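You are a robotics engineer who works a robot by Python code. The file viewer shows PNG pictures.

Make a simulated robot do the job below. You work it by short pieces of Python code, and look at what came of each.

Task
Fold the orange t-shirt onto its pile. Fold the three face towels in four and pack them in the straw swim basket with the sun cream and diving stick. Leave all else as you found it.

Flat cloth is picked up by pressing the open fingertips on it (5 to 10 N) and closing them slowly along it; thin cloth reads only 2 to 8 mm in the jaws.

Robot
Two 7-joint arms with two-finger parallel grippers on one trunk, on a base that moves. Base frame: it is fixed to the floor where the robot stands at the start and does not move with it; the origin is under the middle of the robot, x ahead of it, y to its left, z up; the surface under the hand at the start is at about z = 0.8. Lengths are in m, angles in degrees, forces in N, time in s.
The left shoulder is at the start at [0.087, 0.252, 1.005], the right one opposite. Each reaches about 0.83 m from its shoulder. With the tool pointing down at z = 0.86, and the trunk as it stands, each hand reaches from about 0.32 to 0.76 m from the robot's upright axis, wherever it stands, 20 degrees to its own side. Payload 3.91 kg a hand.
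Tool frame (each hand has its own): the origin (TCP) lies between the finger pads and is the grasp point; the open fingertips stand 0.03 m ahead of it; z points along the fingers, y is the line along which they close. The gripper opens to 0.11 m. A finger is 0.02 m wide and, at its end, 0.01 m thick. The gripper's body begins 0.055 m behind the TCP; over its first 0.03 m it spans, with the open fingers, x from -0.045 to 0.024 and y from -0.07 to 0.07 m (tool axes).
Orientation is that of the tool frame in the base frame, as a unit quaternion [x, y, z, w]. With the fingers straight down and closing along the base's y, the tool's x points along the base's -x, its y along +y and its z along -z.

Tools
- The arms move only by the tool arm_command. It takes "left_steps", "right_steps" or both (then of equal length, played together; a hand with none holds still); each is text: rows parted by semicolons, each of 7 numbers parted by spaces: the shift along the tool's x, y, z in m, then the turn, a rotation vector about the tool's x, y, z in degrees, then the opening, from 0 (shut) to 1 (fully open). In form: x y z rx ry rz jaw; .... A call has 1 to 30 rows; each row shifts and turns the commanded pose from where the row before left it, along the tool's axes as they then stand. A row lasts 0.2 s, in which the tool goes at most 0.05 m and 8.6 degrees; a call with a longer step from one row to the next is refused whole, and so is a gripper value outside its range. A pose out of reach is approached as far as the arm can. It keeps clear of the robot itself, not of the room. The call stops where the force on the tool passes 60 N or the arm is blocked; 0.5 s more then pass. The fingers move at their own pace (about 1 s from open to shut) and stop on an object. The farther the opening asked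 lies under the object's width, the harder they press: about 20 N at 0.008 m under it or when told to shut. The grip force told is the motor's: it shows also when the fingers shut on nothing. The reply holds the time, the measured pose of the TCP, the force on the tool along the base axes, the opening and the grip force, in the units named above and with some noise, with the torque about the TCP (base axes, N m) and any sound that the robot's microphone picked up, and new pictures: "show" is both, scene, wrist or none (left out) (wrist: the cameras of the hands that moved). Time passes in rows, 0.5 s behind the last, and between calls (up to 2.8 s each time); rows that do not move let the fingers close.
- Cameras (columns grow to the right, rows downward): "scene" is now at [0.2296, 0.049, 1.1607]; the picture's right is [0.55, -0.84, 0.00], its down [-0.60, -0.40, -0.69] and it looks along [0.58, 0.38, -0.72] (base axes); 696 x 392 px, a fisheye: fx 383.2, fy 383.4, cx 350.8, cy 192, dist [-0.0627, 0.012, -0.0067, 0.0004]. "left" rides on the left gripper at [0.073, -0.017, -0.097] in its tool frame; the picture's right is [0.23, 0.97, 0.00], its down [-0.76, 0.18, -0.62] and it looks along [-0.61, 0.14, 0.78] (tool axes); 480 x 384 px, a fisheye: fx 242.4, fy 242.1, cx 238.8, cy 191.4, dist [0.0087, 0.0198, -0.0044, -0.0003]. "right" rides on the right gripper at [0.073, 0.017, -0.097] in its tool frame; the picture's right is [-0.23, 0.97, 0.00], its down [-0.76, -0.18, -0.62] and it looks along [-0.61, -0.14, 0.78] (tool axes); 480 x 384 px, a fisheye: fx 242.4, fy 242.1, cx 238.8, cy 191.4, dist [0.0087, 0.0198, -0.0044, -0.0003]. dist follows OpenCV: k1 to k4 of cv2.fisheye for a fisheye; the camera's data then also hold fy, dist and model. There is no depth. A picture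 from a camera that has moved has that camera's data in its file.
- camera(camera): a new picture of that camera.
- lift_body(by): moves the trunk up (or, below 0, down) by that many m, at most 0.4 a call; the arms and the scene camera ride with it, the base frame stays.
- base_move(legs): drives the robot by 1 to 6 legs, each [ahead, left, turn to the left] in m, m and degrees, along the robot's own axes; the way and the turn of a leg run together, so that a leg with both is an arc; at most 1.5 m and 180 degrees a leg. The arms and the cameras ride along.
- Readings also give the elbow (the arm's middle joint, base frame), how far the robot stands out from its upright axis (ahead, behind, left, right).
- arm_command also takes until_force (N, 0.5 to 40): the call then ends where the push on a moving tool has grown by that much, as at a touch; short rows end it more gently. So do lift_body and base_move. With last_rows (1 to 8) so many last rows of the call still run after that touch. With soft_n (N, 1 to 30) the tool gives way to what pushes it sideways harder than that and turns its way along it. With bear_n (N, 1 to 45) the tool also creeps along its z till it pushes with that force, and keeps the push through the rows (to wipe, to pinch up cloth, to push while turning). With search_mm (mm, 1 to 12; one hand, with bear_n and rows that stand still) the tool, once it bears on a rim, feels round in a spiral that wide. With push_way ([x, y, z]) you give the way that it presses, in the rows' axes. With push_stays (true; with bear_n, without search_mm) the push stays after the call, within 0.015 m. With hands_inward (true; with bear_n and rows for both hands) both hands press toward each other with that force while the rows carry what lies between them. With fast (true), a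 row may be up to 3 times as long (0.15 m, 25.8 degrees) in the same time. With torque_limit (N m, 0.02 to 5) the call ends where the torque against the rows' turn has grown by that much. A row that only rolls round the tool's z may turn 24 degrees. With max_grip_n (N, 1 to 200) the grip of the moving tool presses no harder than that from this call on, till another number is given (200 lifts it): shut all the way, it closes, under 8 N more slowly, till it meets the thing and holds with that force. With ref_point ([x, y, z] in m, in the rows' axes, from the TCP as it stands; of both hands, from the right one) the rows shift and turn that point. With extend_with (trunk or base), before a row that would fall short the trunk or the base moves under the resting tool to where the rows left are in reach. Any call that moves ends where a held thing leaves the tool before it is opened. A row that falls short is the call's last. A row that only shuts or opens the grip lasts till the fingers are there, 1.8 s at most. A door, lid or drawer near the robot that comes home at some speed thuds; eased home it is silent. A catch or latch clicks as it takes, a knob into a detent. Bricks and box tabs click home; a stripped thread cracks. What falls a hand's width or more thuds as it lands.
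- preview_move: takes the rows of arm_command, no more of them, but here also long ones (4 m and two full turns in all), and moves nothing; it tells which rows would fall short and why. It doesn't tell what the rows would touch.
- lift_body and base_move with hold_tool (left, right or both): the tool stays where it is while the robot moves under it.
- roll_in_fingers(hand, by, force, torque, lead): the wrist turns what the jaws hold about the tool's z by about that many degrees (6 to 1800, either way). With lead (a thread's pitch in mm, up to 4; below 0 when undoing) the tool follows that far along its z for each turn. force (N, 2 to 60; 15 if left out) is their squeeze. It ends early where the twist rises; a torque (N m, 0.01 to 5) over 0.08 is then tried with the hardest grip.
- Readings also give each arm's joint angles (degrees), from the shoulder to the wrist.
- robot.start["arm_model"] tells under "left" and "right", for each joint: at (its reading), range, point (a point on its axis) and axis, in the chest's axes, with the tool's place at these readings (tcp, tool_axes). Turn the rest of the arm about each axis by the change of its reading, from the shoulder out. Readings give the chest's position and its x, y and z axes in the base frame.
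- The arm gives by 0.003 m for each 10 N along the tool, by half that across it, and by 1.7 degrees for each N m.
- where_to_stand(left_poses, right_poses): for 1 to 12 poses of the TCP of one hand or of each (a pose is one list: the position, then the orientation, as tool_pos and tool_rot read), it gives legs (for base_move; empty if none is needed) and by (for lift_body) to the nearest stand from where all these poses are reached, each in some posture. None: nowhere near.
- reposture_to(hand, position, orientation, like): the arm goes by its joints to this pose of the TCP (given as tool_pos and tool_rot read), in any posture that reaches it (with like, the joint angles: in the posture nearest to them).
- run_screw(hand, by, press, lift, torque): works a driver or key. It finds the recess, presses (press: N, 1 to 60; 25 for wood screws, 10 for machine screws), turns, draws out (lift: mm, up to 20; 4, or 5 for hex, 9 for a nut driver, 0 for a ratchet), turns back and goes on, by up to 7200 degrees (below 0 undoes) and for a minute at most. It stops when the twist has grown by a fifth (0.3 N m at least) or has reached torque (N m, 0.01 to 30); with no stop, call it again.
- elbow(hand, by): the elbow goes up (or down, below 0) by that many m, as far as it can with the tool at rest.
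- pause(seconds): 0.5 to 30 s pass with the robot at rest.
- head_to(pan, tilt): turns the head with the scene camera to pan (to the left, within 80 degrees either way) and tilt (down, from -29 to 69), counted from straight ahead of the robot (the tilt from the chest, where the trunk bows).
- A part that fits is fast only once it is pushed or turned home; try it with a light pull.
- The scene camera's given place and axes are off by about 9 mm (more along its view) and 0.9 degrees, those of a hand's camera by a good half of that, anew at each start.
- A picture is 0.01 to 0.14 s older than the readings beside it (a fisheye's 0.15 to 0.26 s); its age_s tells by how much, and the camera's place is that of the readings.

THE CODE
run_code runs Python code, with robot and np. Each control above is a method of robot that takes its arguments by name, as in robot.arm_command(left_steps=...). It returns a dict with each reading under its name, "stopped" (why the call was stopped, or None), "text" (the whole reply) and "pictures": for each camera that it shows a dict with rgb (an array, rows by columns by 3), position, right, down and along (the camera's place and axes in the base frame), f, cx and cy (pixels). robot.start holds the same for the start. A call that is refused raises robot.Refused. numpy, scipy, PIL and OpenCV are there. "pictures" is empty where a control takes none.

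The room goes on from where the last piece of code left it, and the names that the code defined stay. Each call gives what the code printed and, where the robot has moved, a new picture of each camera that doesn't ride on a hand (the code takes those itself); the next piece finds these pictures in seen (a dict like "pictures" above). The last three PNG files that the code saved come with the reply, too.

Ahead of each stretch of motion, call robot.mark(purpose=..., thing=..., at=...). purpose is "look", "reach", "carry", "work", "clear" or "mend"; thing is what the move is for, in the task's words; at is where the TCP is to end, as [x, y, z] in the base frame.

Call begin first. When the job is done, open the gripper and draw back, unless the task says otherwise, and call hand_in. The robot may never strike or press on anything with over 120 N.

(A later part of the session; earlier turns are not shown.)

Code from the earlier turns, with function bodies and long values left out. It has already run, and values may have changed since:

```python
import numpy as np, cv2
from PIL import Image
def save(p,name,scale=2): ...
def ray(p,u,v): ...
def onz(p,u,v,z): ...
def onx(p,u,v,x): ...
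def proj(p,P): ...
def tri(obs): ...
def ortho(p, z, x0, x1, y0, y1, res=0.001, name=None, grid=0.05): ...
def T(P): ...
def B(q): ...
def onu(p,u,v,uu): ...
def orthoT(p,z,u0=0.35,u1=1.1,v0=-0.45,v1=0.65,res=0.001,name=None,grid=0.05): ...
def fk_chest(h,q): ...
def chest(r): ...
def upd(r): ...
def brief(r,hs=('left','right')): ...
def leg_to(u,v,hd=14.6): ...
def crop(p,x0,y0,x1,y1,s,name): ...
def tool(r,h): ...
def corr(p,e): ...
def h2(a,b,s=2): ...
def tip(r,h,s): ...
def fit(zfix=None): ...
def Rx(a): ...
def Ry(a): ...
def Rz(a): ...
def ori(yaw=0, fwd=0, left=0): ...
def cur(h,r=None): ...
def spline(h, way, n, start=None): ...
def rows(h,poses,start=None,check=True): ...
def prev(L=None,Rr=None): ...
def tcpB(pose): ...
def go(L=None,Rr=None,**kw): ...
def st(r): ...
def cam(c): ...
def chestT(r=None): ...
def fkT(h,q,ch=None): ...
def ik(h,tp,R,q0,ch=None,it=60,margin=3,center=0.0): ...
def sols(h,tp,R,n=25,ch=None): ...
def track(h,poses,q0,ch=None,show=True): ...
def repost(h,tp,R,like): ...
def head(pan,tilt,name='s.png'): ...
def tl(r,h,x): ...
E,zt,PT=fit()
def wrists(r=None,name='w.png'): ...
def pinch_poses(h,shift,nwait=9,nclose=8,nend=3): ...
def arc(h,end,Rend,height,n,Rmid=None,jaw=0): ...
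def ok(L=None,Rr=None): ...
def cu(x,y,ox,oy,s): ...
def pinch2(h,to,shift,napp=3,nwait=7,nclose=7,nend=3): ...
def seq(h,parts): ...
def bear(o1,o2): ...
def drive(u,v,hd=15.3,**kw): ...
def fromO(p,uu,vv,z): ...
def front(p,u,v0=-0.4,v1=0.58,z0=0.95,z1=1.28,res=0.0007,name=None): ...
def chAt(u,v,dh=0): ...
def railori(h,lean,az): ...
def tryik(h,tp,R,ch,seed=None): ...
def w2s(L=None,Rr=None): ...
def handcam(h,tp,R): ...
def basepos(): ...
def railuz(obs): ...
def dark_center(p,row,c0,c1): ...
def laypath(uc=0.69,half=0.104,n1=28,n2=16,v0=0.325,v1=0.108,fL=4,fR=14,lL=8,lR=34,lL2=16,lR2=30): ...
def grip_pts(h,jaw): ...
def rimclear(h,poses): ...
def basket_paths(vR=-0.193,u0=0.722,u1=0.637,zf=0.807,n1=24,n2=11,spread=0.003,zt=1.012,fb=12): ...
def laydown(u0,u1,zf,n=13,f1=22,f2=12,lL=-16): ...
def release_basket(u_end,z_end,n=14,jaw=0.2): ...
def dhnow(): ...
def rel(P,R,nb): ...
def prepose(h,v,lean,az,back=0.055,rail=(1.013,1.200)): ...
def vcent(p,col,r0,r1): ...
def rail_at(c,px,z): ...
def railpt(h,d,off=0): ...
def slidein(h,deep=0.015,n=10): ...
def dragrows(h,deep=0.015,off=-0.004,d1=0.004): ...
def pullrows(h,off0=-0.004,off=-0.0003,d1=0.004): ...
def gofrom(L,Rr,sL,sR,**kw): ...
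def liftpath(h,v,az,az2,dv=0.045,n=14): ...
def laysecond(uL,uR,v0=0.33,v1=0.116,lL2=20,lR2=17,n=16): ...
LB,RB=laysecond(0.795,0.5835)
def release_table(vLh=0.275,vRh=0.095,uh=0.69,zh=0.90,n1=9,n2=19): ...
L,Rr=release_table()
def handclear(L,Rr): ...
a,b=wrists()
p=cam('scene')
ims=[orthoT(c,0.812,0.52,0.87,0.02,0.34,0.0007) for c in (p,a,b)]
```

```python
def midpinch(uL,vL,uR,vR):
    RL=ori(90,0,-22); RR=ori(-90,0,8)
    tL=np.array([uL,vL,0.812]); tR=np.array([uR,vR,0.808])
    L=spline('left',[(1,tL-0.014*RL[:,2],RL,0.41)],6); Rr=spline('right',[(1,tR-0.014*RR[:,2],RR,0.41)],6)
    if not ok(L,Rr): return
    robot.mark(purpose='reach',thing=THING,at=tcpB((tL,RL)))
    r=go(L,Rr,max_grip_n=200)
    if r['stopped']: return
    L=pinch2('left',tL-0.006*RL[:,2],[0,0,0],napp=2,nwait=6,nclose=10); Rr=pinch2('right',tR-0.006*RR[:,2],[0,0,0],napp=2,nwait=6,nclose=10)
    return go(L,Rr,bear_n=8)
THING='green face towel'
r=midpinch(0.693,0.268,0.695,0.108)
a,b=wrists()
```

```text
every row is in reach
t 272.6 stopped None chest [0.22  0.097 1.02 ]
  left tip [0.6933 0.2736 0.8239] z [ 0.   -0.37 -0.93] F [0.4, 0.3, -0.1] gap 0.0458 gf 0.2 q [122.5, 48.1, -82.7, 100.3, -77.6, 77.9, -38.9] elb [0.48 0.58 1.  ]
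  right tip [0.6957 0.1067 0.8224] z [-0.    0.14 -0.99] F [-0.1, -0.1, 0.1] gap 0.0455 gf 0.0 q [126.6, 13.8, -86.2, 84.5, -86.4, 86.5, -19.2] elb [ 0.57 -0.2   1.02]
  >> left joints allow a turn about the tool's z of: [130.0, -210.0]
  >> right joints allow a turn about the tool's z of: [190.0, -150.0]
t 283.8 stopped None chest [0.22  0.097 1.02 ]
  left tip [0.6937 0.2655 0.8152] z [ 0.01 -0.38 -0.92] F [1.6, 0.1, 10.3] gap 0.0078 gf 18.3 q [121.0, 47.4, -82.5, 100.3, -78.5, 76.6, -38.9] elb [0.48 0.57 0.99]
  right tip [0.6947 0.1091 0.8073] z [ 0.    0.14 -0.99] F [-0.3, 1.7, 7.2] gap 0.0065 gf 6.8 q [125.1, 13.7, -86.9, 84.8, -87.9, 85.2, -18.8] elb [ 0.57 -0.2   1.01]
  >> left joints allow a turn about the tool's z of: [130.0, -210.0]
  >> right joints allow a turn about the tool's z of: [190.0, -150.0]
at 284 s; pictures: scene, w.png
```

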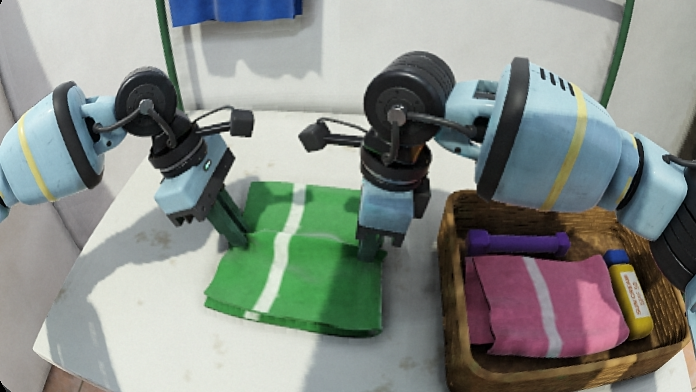

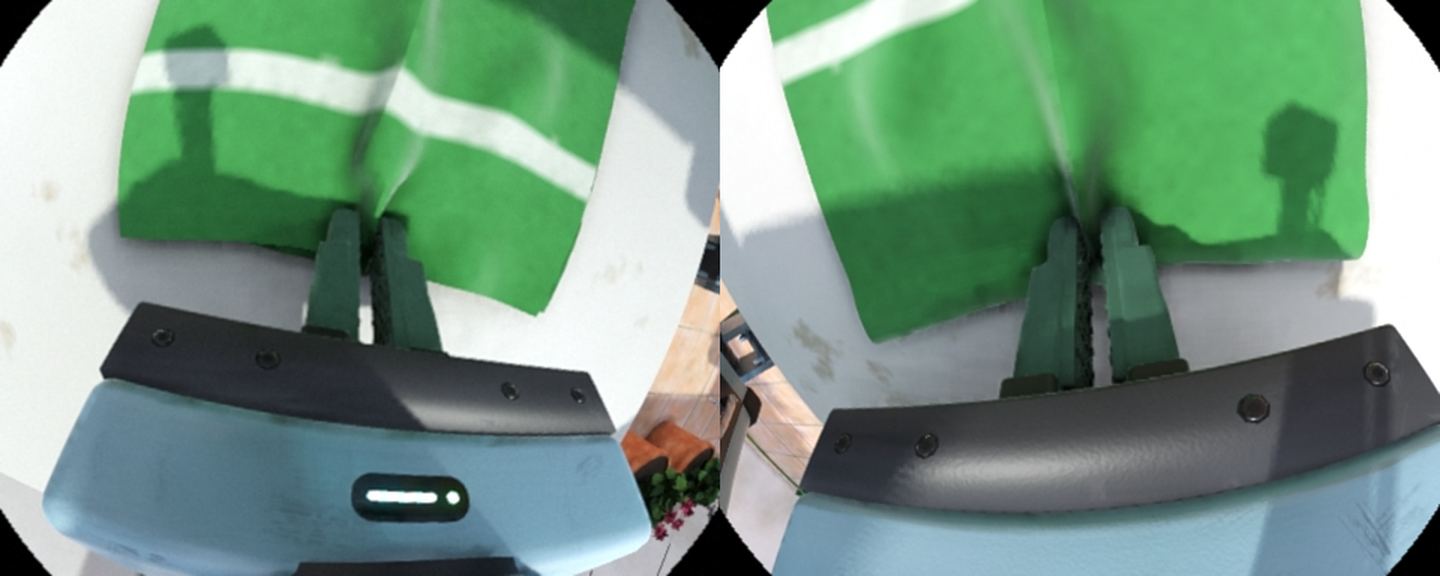

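```python
r=robot.camera(camera='scene'); print({k:r[k] for k in r if 'grip' in k or 'gap' in k or 'ft_force' in k})
p=corr(r['pictures']['scene'],E['scene'])
ims=[orthoT(c,0.812,0.52,0.87,0.02,0.34,0.0007) for c in (p,a,b)]
Image.fromarray(np.hstack(ims)).save('o.png')
Image.fromarray(p['rgb'][170:350,180:420]).resize((1200,900),Image.BICUBIC).save('c.png')
Image.fromarray(np.hstack([np.array(Image.fromarray(c['rgb'][100:220,180:300]).resize((720,720),Image.BICUBIC)) for c in (a,b)])).save('c2.png')
```

```text
{}
at 284 s; pictures: o.png, c.png, c2.png
```

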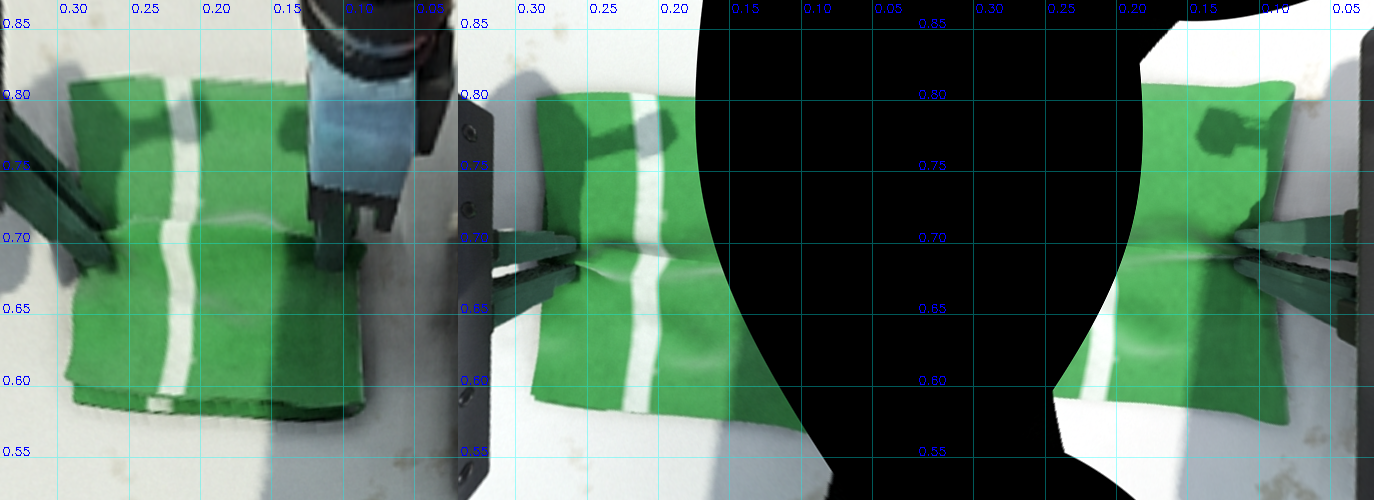

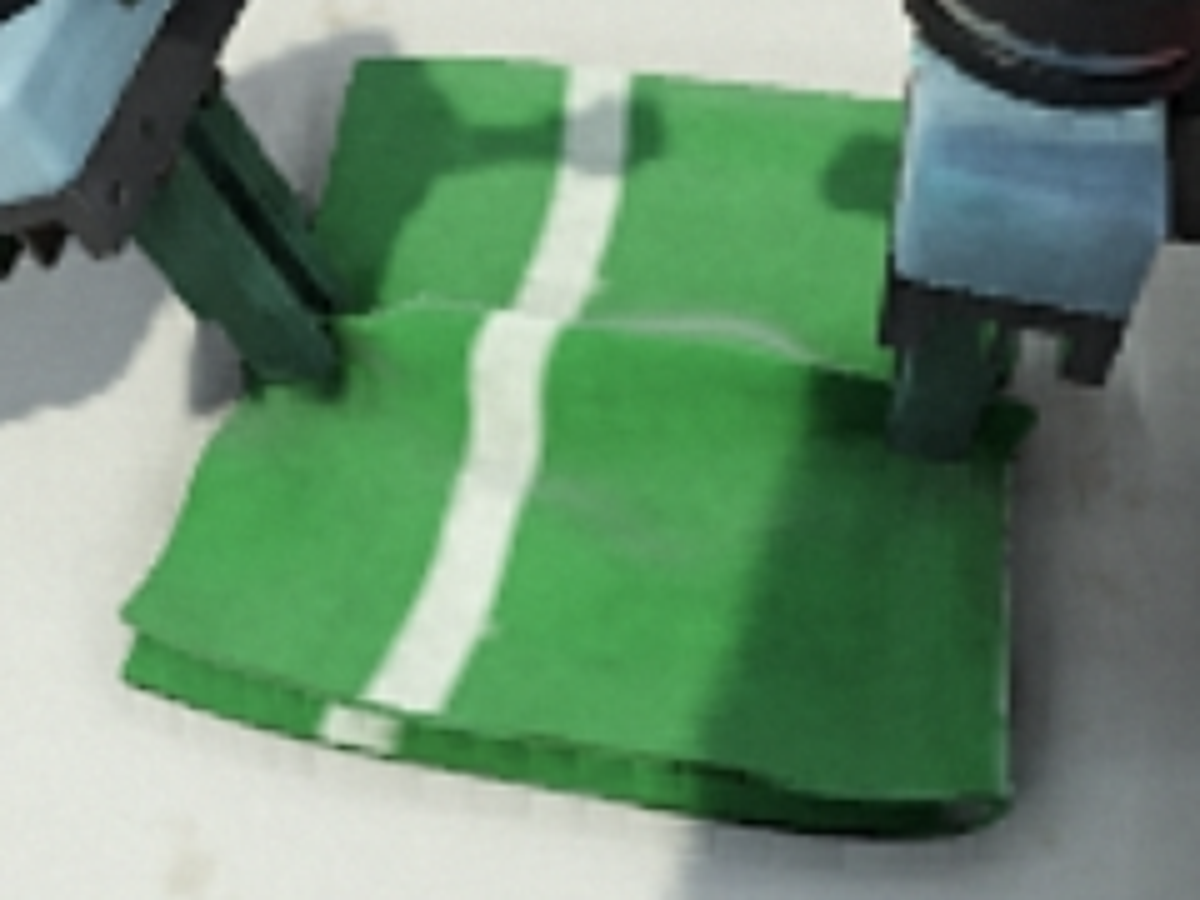

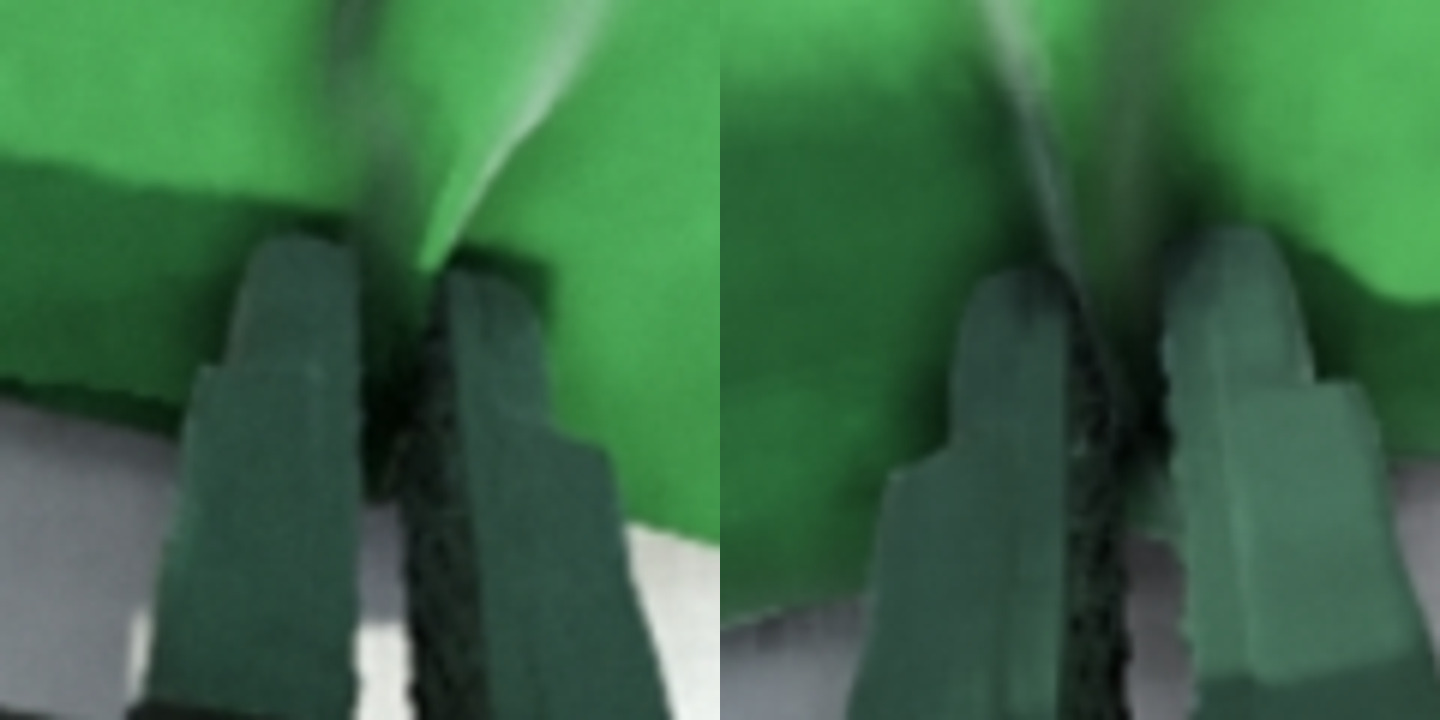

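```python
LA,LB,RA,RB=basket_paths(vR=-0.195,u0=0.712,u1=0.572,zf=0.835,spread=0.004,zt=1.015)
print(rimclear('left',LA),rimclear('right',RA),handclear(LA,RA))
if ok(LA,RA):
    robot.mark(purpose='work',thing=THING,at=tcpB(LA[8]))
    r=go(LA[:9],RA[:9])
a,b=wrists()
```

```text
0.0933 0.0424 0.029
every row is in reach
t 286.0 stopped None chest [0.221 0.097 1.018]
  left tip [0.6911 0.2517 0.9947] z [-0.   -0.38 -0.93] F [0.7, -0.7, -0.4] gap 0.0075 gf 18.7 q [138.1, 40.1, -74.8, 90.4, -66.4, 94.9, -33.7] elb [0.5  0.54 1.07]
  right tip [0.6924 0.0928 0.9961] z [ 0.    0.14 -0.99] F [-0.2, 1.3, -0.7] gap 0.0047 gf 20.3 q [141.1, 11.7, -76.1, 75.2, -75.5, 102.3, -21.6] elb [ 0.55 -0.19  1.1 ]
  >> left joints allow a turn about the tool's z of: [140.0, -220.0]
  >> right joints allow a turn about the tool's z of: [200.0, -150.0]
at 286 s; pictures: scene, w.png
```

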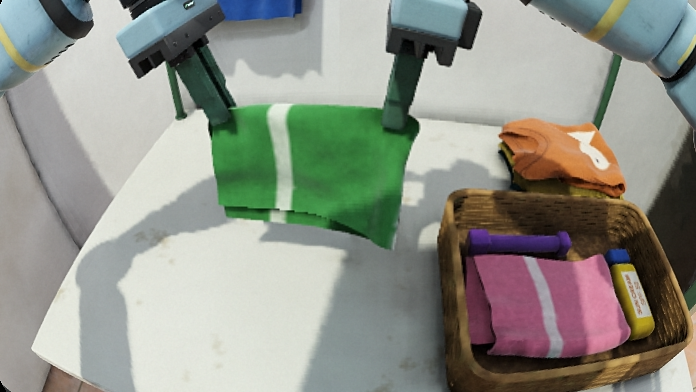

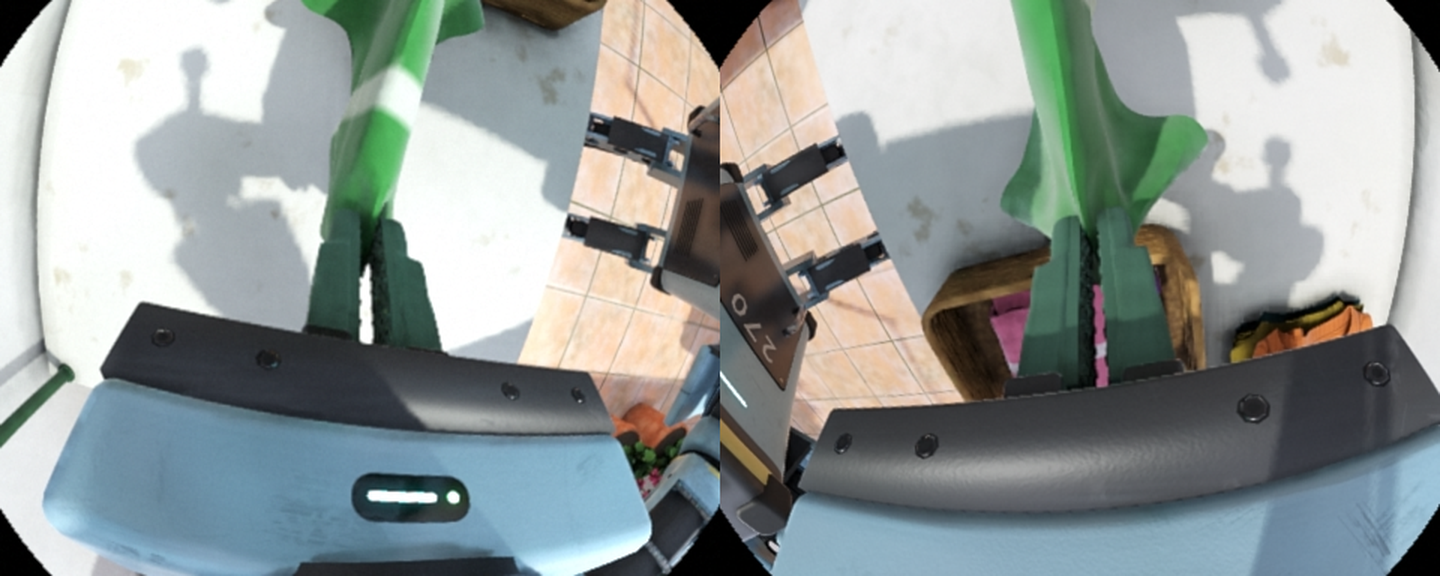

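```python
p=cam('scene')
for z in (0.87,0.885,0.90):
    f=lambda c,u,v:(lambda o,d:o+(z-o[2])/d[2]*d)(T(c['position']),T(ray(c,u,v)))
    print(z,'near: scene',f(p,390,249),'right',f(b,188.7,134),'left',f(a,321,17),'| far: right',f(b,323,93),'left',f(a,203,2),'| nearleft scene',f(p,226,217))
Image.fromarray(np.hstack([orthoT(p,0.873,0.45,0.85,-0.38,0.1,0.0007),orthoT(p,0.83,0.45,0.85,-0.38,0.1,0.0007)])).save('o.png')
Image.fromarray(p['rgb'][80:270,190:450]).resize((1040,760),Image.BICUBIC).save('c.png')
```

```text
0.87 near: scene [0.653 0.084 0.87 ] right [0.6217 0.0817 0.87  ] left [0.6125 0.0804 0.87  ] | far: right [0.7735 0.0947 0.87  ] left [0.751  0.1001 0.87  ] | nearleft scene [0.6778 0.273  0.87  ]
0.885 near: scene [0.6403 0.0851 0.885 ] right [0.6265 0.0852 0.885 ] left [0.6178 0.0887 0.885 ] | far: right [0.7694 0.0975 0.885 ] left [0.7486 0.1073 0.885 ] | nearleft scene [0.6638 0.2648 0.885 ]
0.9 near: scene [0.6275 0.0861 0.9   ] right [0.6314 0.0888 0.9   ] left [0.623  0.0971 0.9   ] | far: right [0.7653 0.1002 0.9   ] left [0.7463 0.1146 0.9   ] | nearleft scene [0.6499 0.2565 0.9   ]
at 288 s; pictures: o.png, c.png
```

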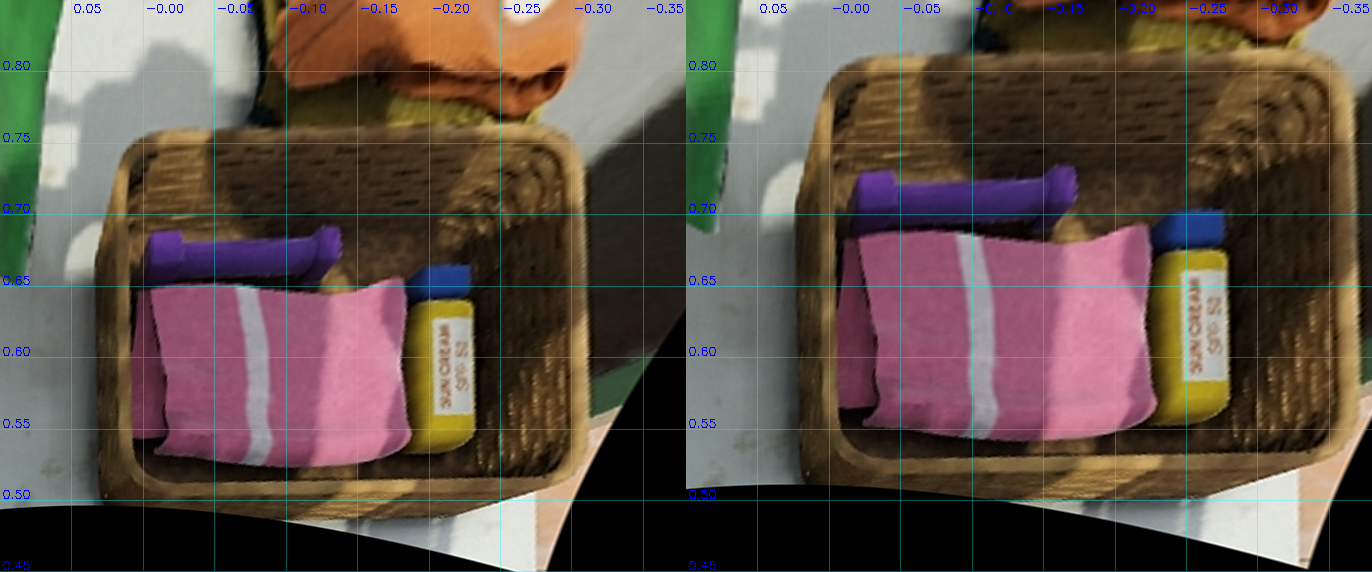

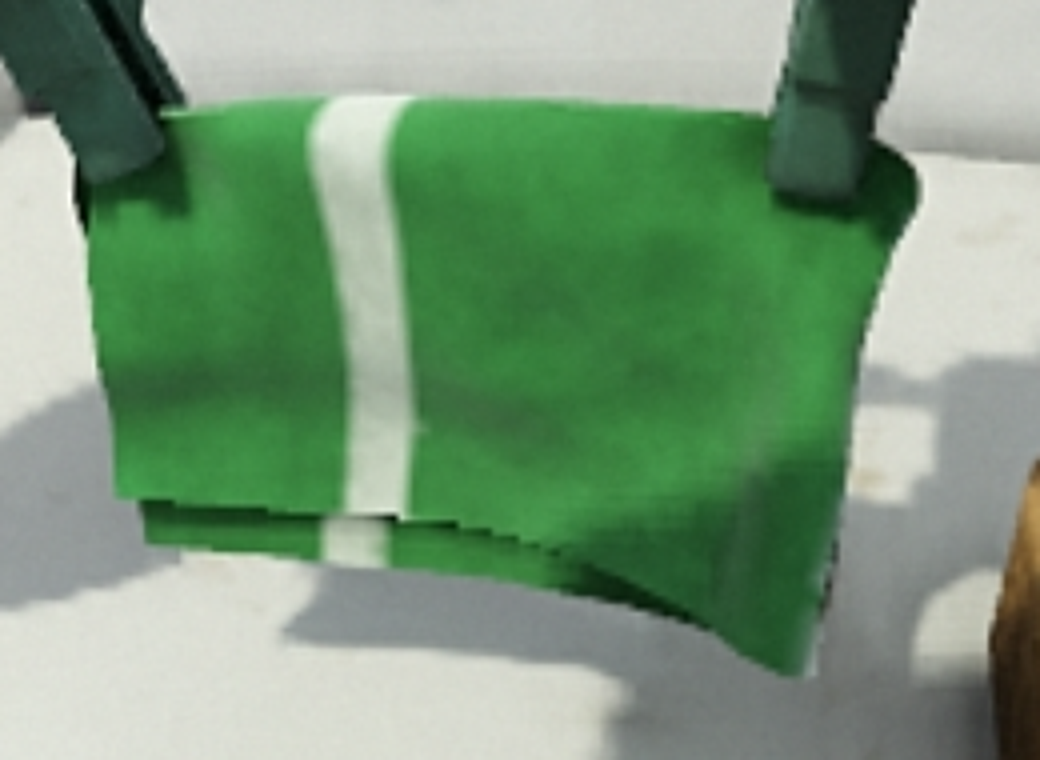

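```python
def tobasket(vR,u0,z0,f=26,n=14,zt=1.017):
    PL,RL,_=cur('left'); PR,RR,_=cur('right'); dv=np.linalg.norm((PL-PR)[:2])+0.001; out=[]
    for h,P,R,v,yaw,l in (('left',PL,RL,vR+dv,90,-26),('right',PR,RR,vR,-90,10)):
        out.append(spline(h,[(0.18,[P[0]-0.003,P[1]-0.035,zt],R,0),(0.75,[u0-0.012,v+0.008,zt-0.002],ori(yaw,f*0.7,l),0),(1,[u0,v,z0],ori(yaw,f,l),0)],n))
    return out
L,Rr=tobasket(-0.197,0.712,0.975)
print(rimclear('left',L),rimclear('right',Rr),handclear(L,Rr))
if ok(L,Rr):
    robot.mark(purpose='carry',thing=THING,at=tcpB(L[-1]))
    r=go(L,Rr)
a,b=wrists()
```

```text
0.0983 0.1016 0.029
every row is in reach
t 291.2 stopped None chest [0.221 0.097 1.018]
  left tip [ 0.7131 -0.0376  0.9752] z [ 0.44 -0.39 -0.81] F [1.1, -2.1, 0.3] gap 0.007 gf 16.8 q [144.3, 4.8, -87.3, 86.8, -96.0, 68.4, 3.0] elb [0.55 0.35 1.12]
  right tip [ 0.7115 -0.1976  0.9754] z [ 0.44  0.15 -0.89] F [-0.4, 1.6, 0.1] gap 0.0047 gf 20.2 q [134.2, 61.3, -71.6, 109.5, -90.9, 89.4, -38.7] elb [ 0.42 -0.43  1.04]
  >> left joints allow a turn about the tool's z of: [170.0, -170.0]
  >> right joints allow a turn about the tool's z of: [210.0, -130.0]
at 292 s; pictures: scene, w.png
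```

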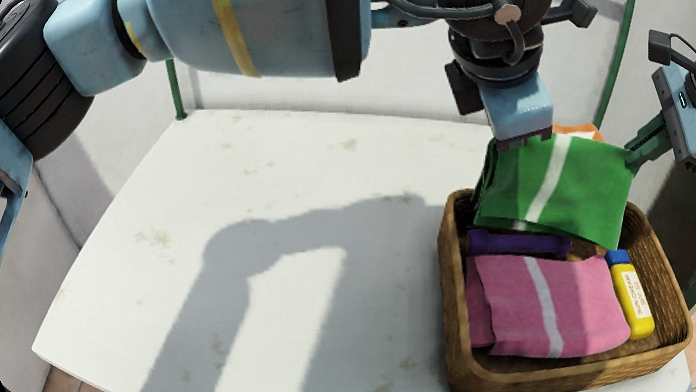

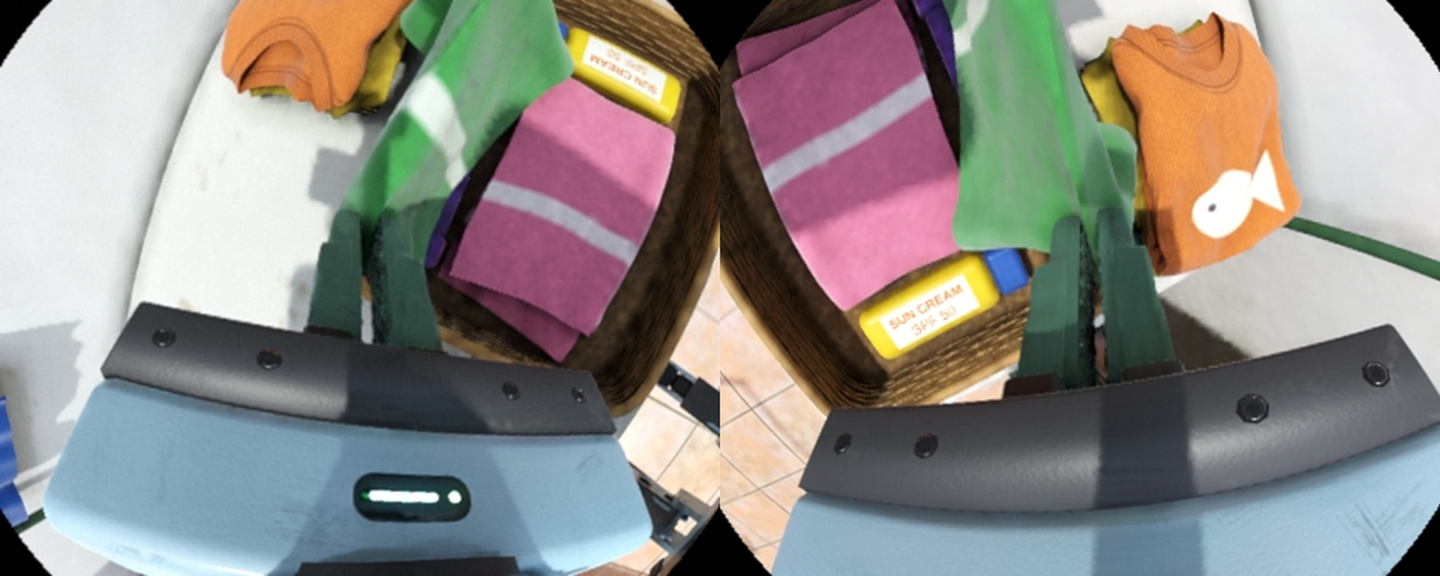

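```python
p=cam('scene')
X,res=tri([(p,616,249),(b,(957-720)/1.5,246/1.5),(a,574/1.5,72/1.5)]); print('near right corner',T(X),res)
X,res=tri([(b,(1135-720)/1.5,135/1.5),(a,402/1.5,30/1.5)]); print('far right corner',T(X),res)
def lay2(zs,u0=0.712,u1=0.572,f=26,n=14):
    out=[]
    for h,yaw,l1,l2 in (('left',90,-25,-16),('right',-90,10,10)):
        P,R,_=cur(h); v=P[1]
        out.append(spline(h,[(0.2,[u0-0.012,v,zs+0.113],ori(yaw,f,l1),0),(0.42,[u0-0.05,v,zs+0.100],ori(yaw,f,l1),0),(0.64,[u1+0.052,v,zs+0.081],ori(yaw,f-2,l1),0),(0.84,[u1+0.018,v,zs+0.057],ori(yaw,f-7,(l1+l2)/2),0),(1,[u1,v,zs+0.036],ori(yaw,f-12,l2),0)],n))
    return out
L,Rr=lay2(0.83); print(rimclear('left',L),rimclear('right',Rr),handclear(L,Rr),ok(L,Rr))
```

```text
near right corner [ 0.6527 -0.1997  0.8832] [0.0019 0.0083 0.0095]
far right corner [ 0.7727 -0.1776  0.8981] [0.0108 0.0108]
every row is in reach
0.0298 0.0373 0.016 True
at 293 s; pictures: scene
```

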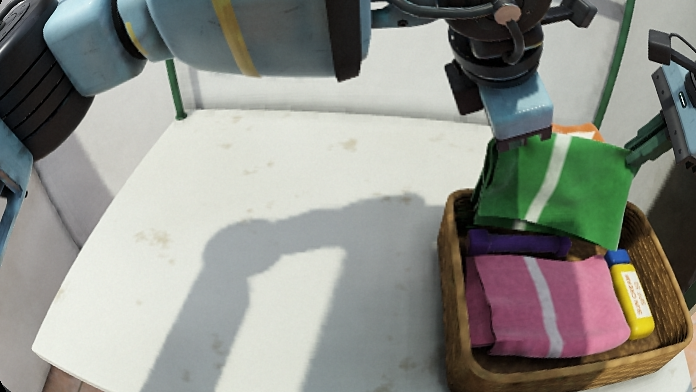

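```python
def lay3(zs,uR0=0.732,u1=0.566,f=24,n=20,dz0=0.091):
    PL,RL,_=cur('left'); PR,RR,_=cur('right'); D=np.linalg.norm(PL-PR); v=PR[1]; vl=PL[1]
    oL=lambda ff,l:ori(90,ff,l); oR=lambda ff:ori(-90,ff,10)
    Rr=spline('right',[(0.14,[uR0,v,zs+dz0+0.022],oR(f),0),(0.26,[uR0-0.005,v,zs+dz0],oR(f),0),(0.5,[uR0-0.06,v,zs+0.099],oR(f),0),(0.7,[u1+0.056,v,zs+0.082],oR(f-2),0),(0.87,[u1+0.018,v,zs+0.056],oR(f-6),0),(1,[u1,v,zs+0.036],oR(f-10),0)],n)
    L=spline('left',[(0.14,[0.711,vl,zs+0.135],oL(f,-26),0),(0.26,[0.702,vl,zs+0.121],oL(f,-26),0),(0.5,[0.662,vl,zs+0.103],oL(f,-26),0),(0.7,[u1+0.054,vl,zs+0.083],oL(f-2,-25),0),(0.87,[u1+0.018,vl,zs+0.058],oL(f-6,-22),0),(1,[u1,vl,zs+0.038],oL(f-10,-18),0)],n)
    for x,y in zip(L,Rr):
        d=x[0]-y[0]; x[0][1]=y[0][1]+np.sqrt(D*D-d[0]**2-d[2]**2)
    return L,Rr
L,Rr=lay3(0.83); print(rimclear('left',L),rimclear('right',Rr),handclear(L,Rr))
if min(rimclear('left',L),rimclear('right',Rr))>0.01 and ok(L,Rr):
    robot.mark(purpose='carry',thing=THING,at=tcpB(L[-1]))
    r=go(L,Rr)
a,b=wrists()
```

```text
0.0297 0.0315 0.022
every row is in reach
t 297.1 stopped None chest [0.221 0.098 1.018]
  left tip [ 0.5665 -0.0378  0.8673] z [ 0.25 -0.3  -0.92] F [0.8, -0.3, 0.2] gap 0.007 gf 17.4 q [140.0, 2.0, -91.3, 107.3, -95.7, 72.2, 21.0] elb [0.56 0.33 1.09]
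  right tip [ 0.5656 -0.1975  0.8666] z [ 0.24  0.17 -0.95] F [0.5, 0.5, 0.0] gap 0.0047 gf 19.9 q [124.1, 79.1, -73.1, 136.5, -85.7, 85.0, -30.5] elb [ 0.33 -0.48  1.01]
  >> left joints allow a turn about the tool's z of: [190.0, -150.0]
  >> right joints allow a turn about the tool's z of: [200.0, -140.0]
at 297 s; pictures: scene, w.png
```

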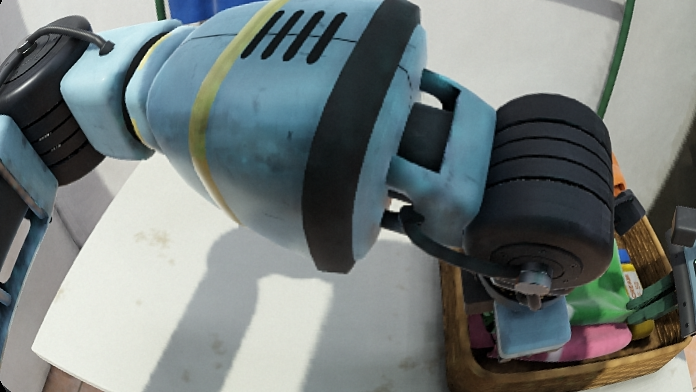

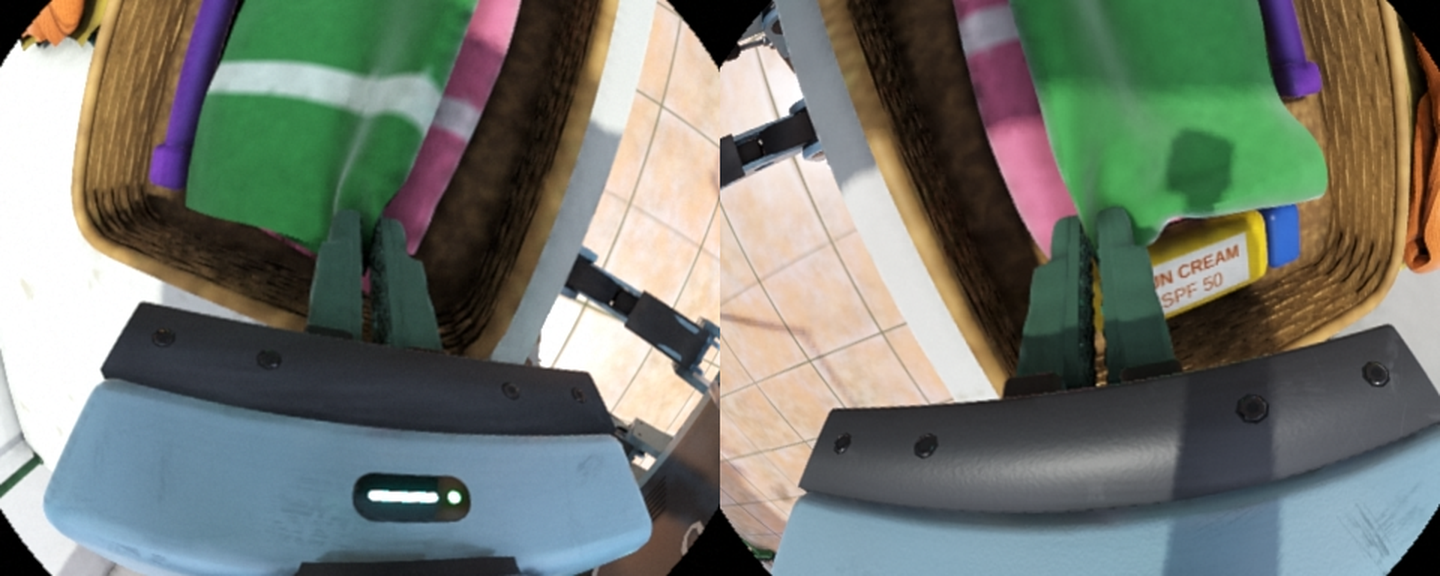

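```python
p=cam('scene')
Image.fromarray(np.hstack([orthoT(c,0.85,0.47,0.78,-0.33,0.05,0.0006) for c in (a,b)])).save('o.png')
Image.fromarray(p['rgb'][220:392,440:696]).resize((1280,860),Image.BICUBIC).save('c.png')
Image.fromarray(b['rgb'][0:220,140:440]).resize((1200,880),Image.BICUBIC).save('c2.png')
```

```text
at 297 s; pictures: o.png, c.png, c2.png
```

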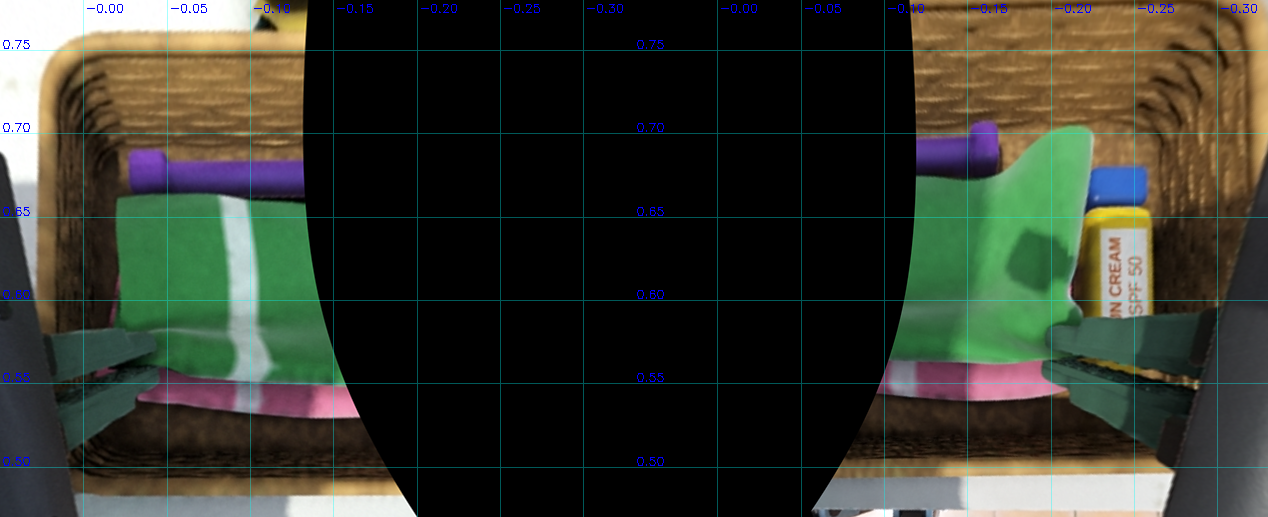

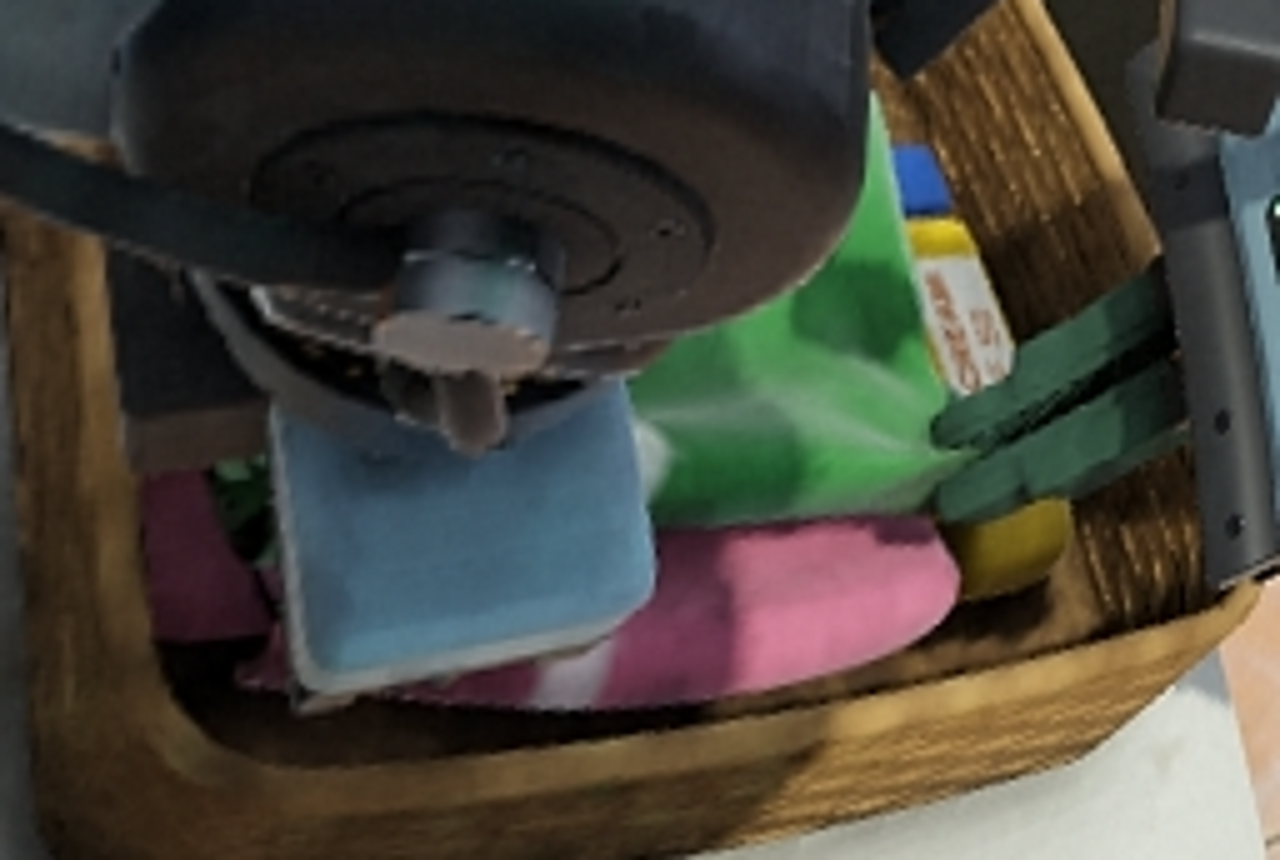

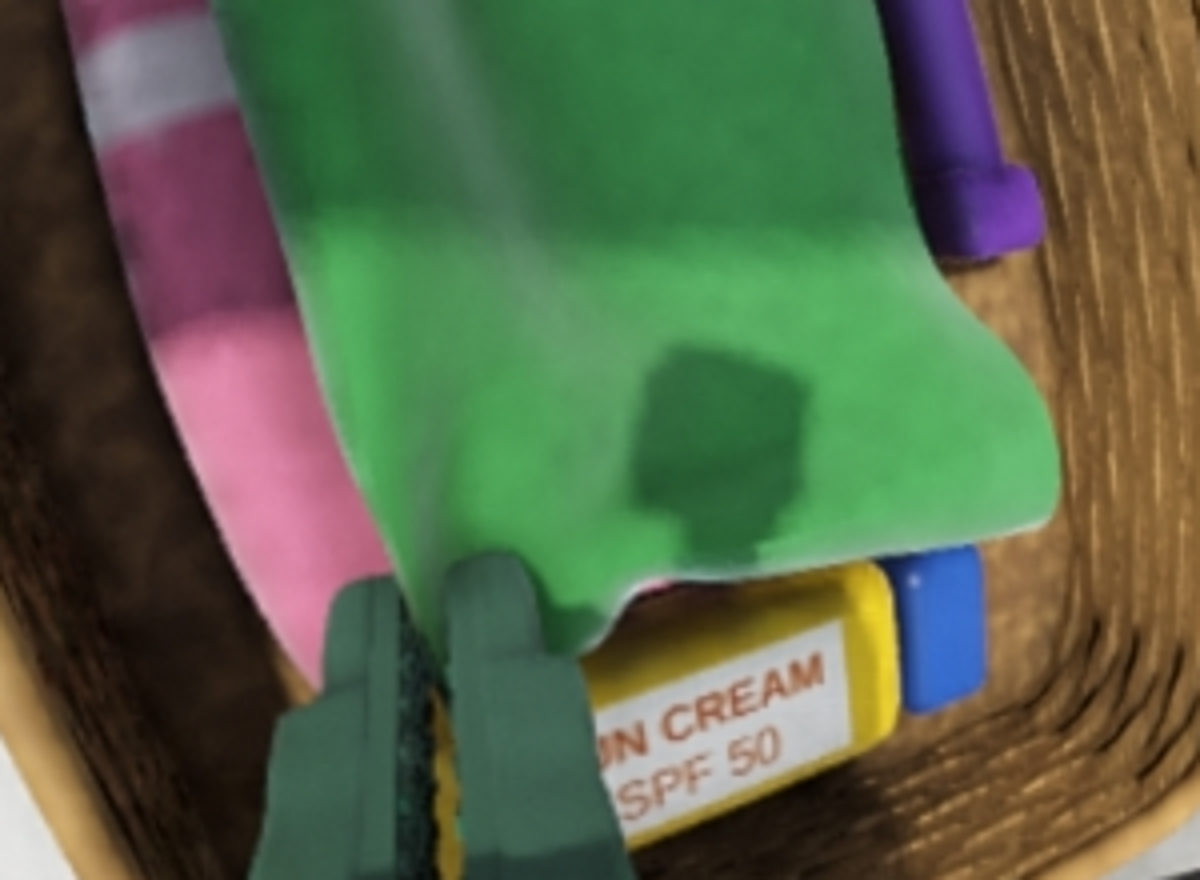

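```python
L,Rr=release_basket(0.552,0.865)
print(rimclear('left',L),rimclear('right',Rr),handclear(L,Rr))
if min(rimclear('left',L),rimclear('right',Rr))>0.005 and ok(L,Rr):
    robot.mark(purpose='clear',thing=THING,at=tcpB(L[-1]))
    r=go(L,Rr)
a,b=wrists()
```

```text
0.0168 0.0179 0.017
every row is in reach
t 300.6 stopped None chest [0.221 0.097 1.019]
  left tip [0.6327 0.0118 0.9998] z [ 0.23 -0.37 -0.9 ] F [0.7, -0.1, 0.0] gap 0.0359 gf 0.0 q [145.9, 12.5, -80.2, 97.1, -81.2, 78.3, 1.1] elb [0.54 0.39 1.13]
  right tip [ 0.6322 -0.1478  1.0004] z [ 0.24  0.24 -0.94] F [-0.4, -0.2, 0.0] gap 0.0364 gf 0.1 q [139.1, 59.1, -69.3, 114.3, -74.3, 96.9, -28.4] elb [ 0.42 -0.43  1.06]
  >> left joints allow a turn about the tool's z of: [170.0, -180.0]
  >> right joints allow a turn about the tool's z of: [200.0, -140.0]
at 301 s; pictures: scene, w.png
```

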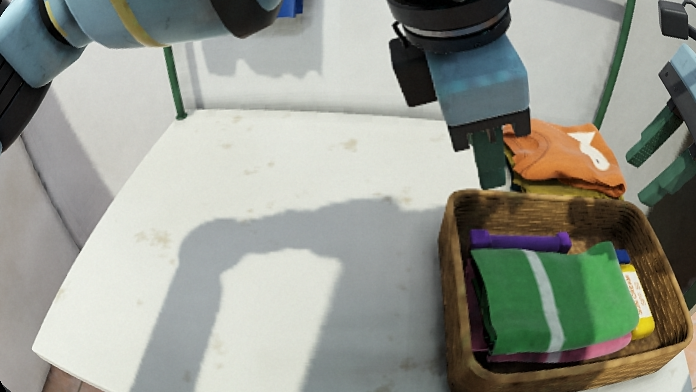

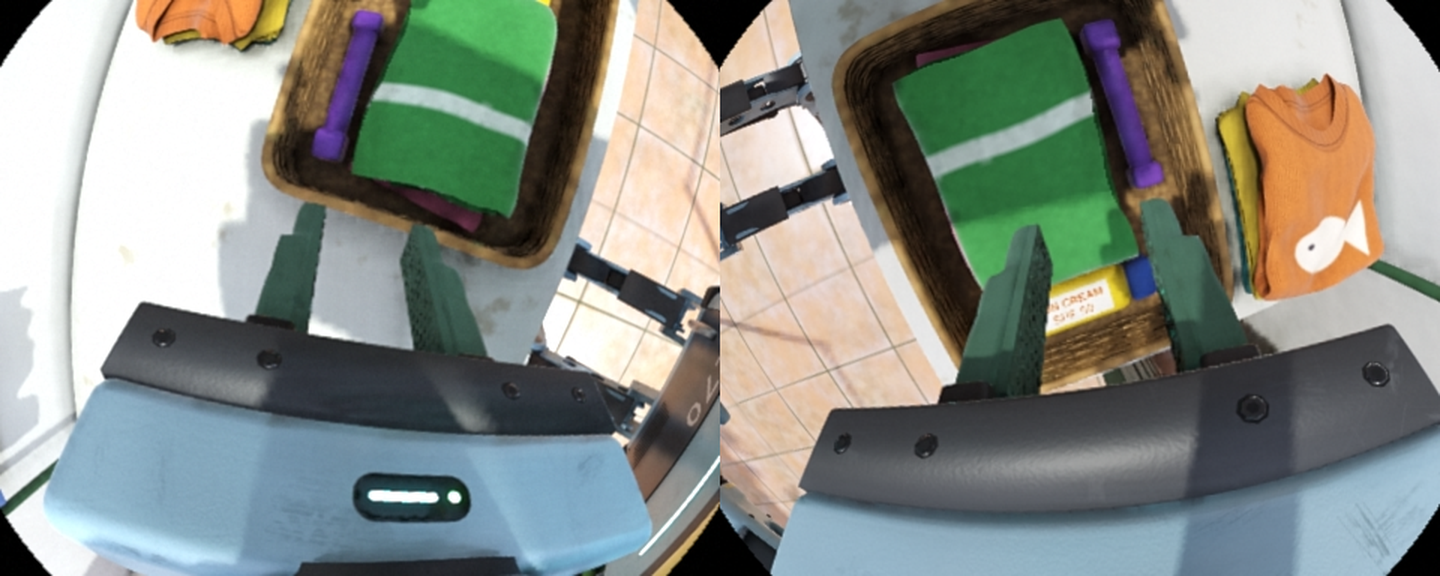

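```python
p=cam('scene')
def B15(x,y,right=False): return ((x-(720 if right else 0))/1.5,y/1.5)
for nm,obs in (('stripe far',[(p,528,251),(a,*B15(378,93)),(b,*B15(1091,106,1))]),('far left',[(p,471,249),(a,*B15(353,172)),(b,*B15(1062,18,1))]),('far right',[(p,611,242),(b,*B15(1140,256,1))])):
    X,res=tri(obs); print(nm,T(X),res)
Image.fromarray(np.vstack([np.hstack([orthoT(c,z,0.47,0.78,-0.33,0.05,0.0008) for c in (p,a,b)]) for z in (0.845,0.86)])).save('o.png')
Image.fromarray(p['rgb'][200:392,430:696]).resize((1330,960),Image.BICUBIC).save('c.png')
for nb in [(0.29,0.285,5),(0.295,0.29,6),(0.295,0.27,9)]:
    print(nb); ch=chAt(*nb)
    for h,v,az in (('left',0.467,8),('right',0.265,20)):
        P,R=prepose(h,v,44,az,-0.016); tryik(h,P,R,ch,seed=[140,20,-85,60,-85,70,-40])
```

```text
stripe far [ 0.6731 -0.0892  0.8511] [0.0045 0.01   0.0085]
far left [ 0.6732 -0.016   0.8504] [0.0051 0.0094 0.0074]
far right [ 0.6826 -0.2178  0.8651] [0.0021 0.0021]
(0.29, 0.285, 5)
  left [1.024 0.465 1.189] [154.  10. -74.  41. -99.  82. -66.] err 0.000 0.0 elb [0.64 0.6  1.17] wr [0.87 0.5  1.35]
  right [1.023 0.27  1.189] [152.  13. -72.  51. -99.  80. -52.] err 0.000 0.0 elb [0.69 0.02 1.16] wr [0.88 0.2  1.34]
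(0.295, 0.29, 6)
  left [1.024 0.465 1.189] [154.   9. -74.  41. -99.  81. -65.] err 0.000 0.0 elb [0.64 0.6  1.17] wr [0.87 0.5  1.35]
  right [1.023 0.27  1.189] [ 152.   16.  -71.   55. -100.   81.  -50.] err 0.000 0.0 elb [0.7  0.02 1.16] wr [0.88 0.2  1.34]
(0.295, 0.27, 9)
  left [1.024 0.465 1.189] [155.   4. -75.  33. -97.  80. -71.] err 0.000 0.0 elb [0.63 0.57 1.17] wr [0.87 0.5  1.35]
  right [1.023 0.27  1.189] [ 152.   18.  -71.   58. -101.   82.  -47.] err 0.000 0.0 elb [0.72 0.   1.16] wr [0.88 0.2  1.34]
at 301 s; pictures: o.png, c.png
```

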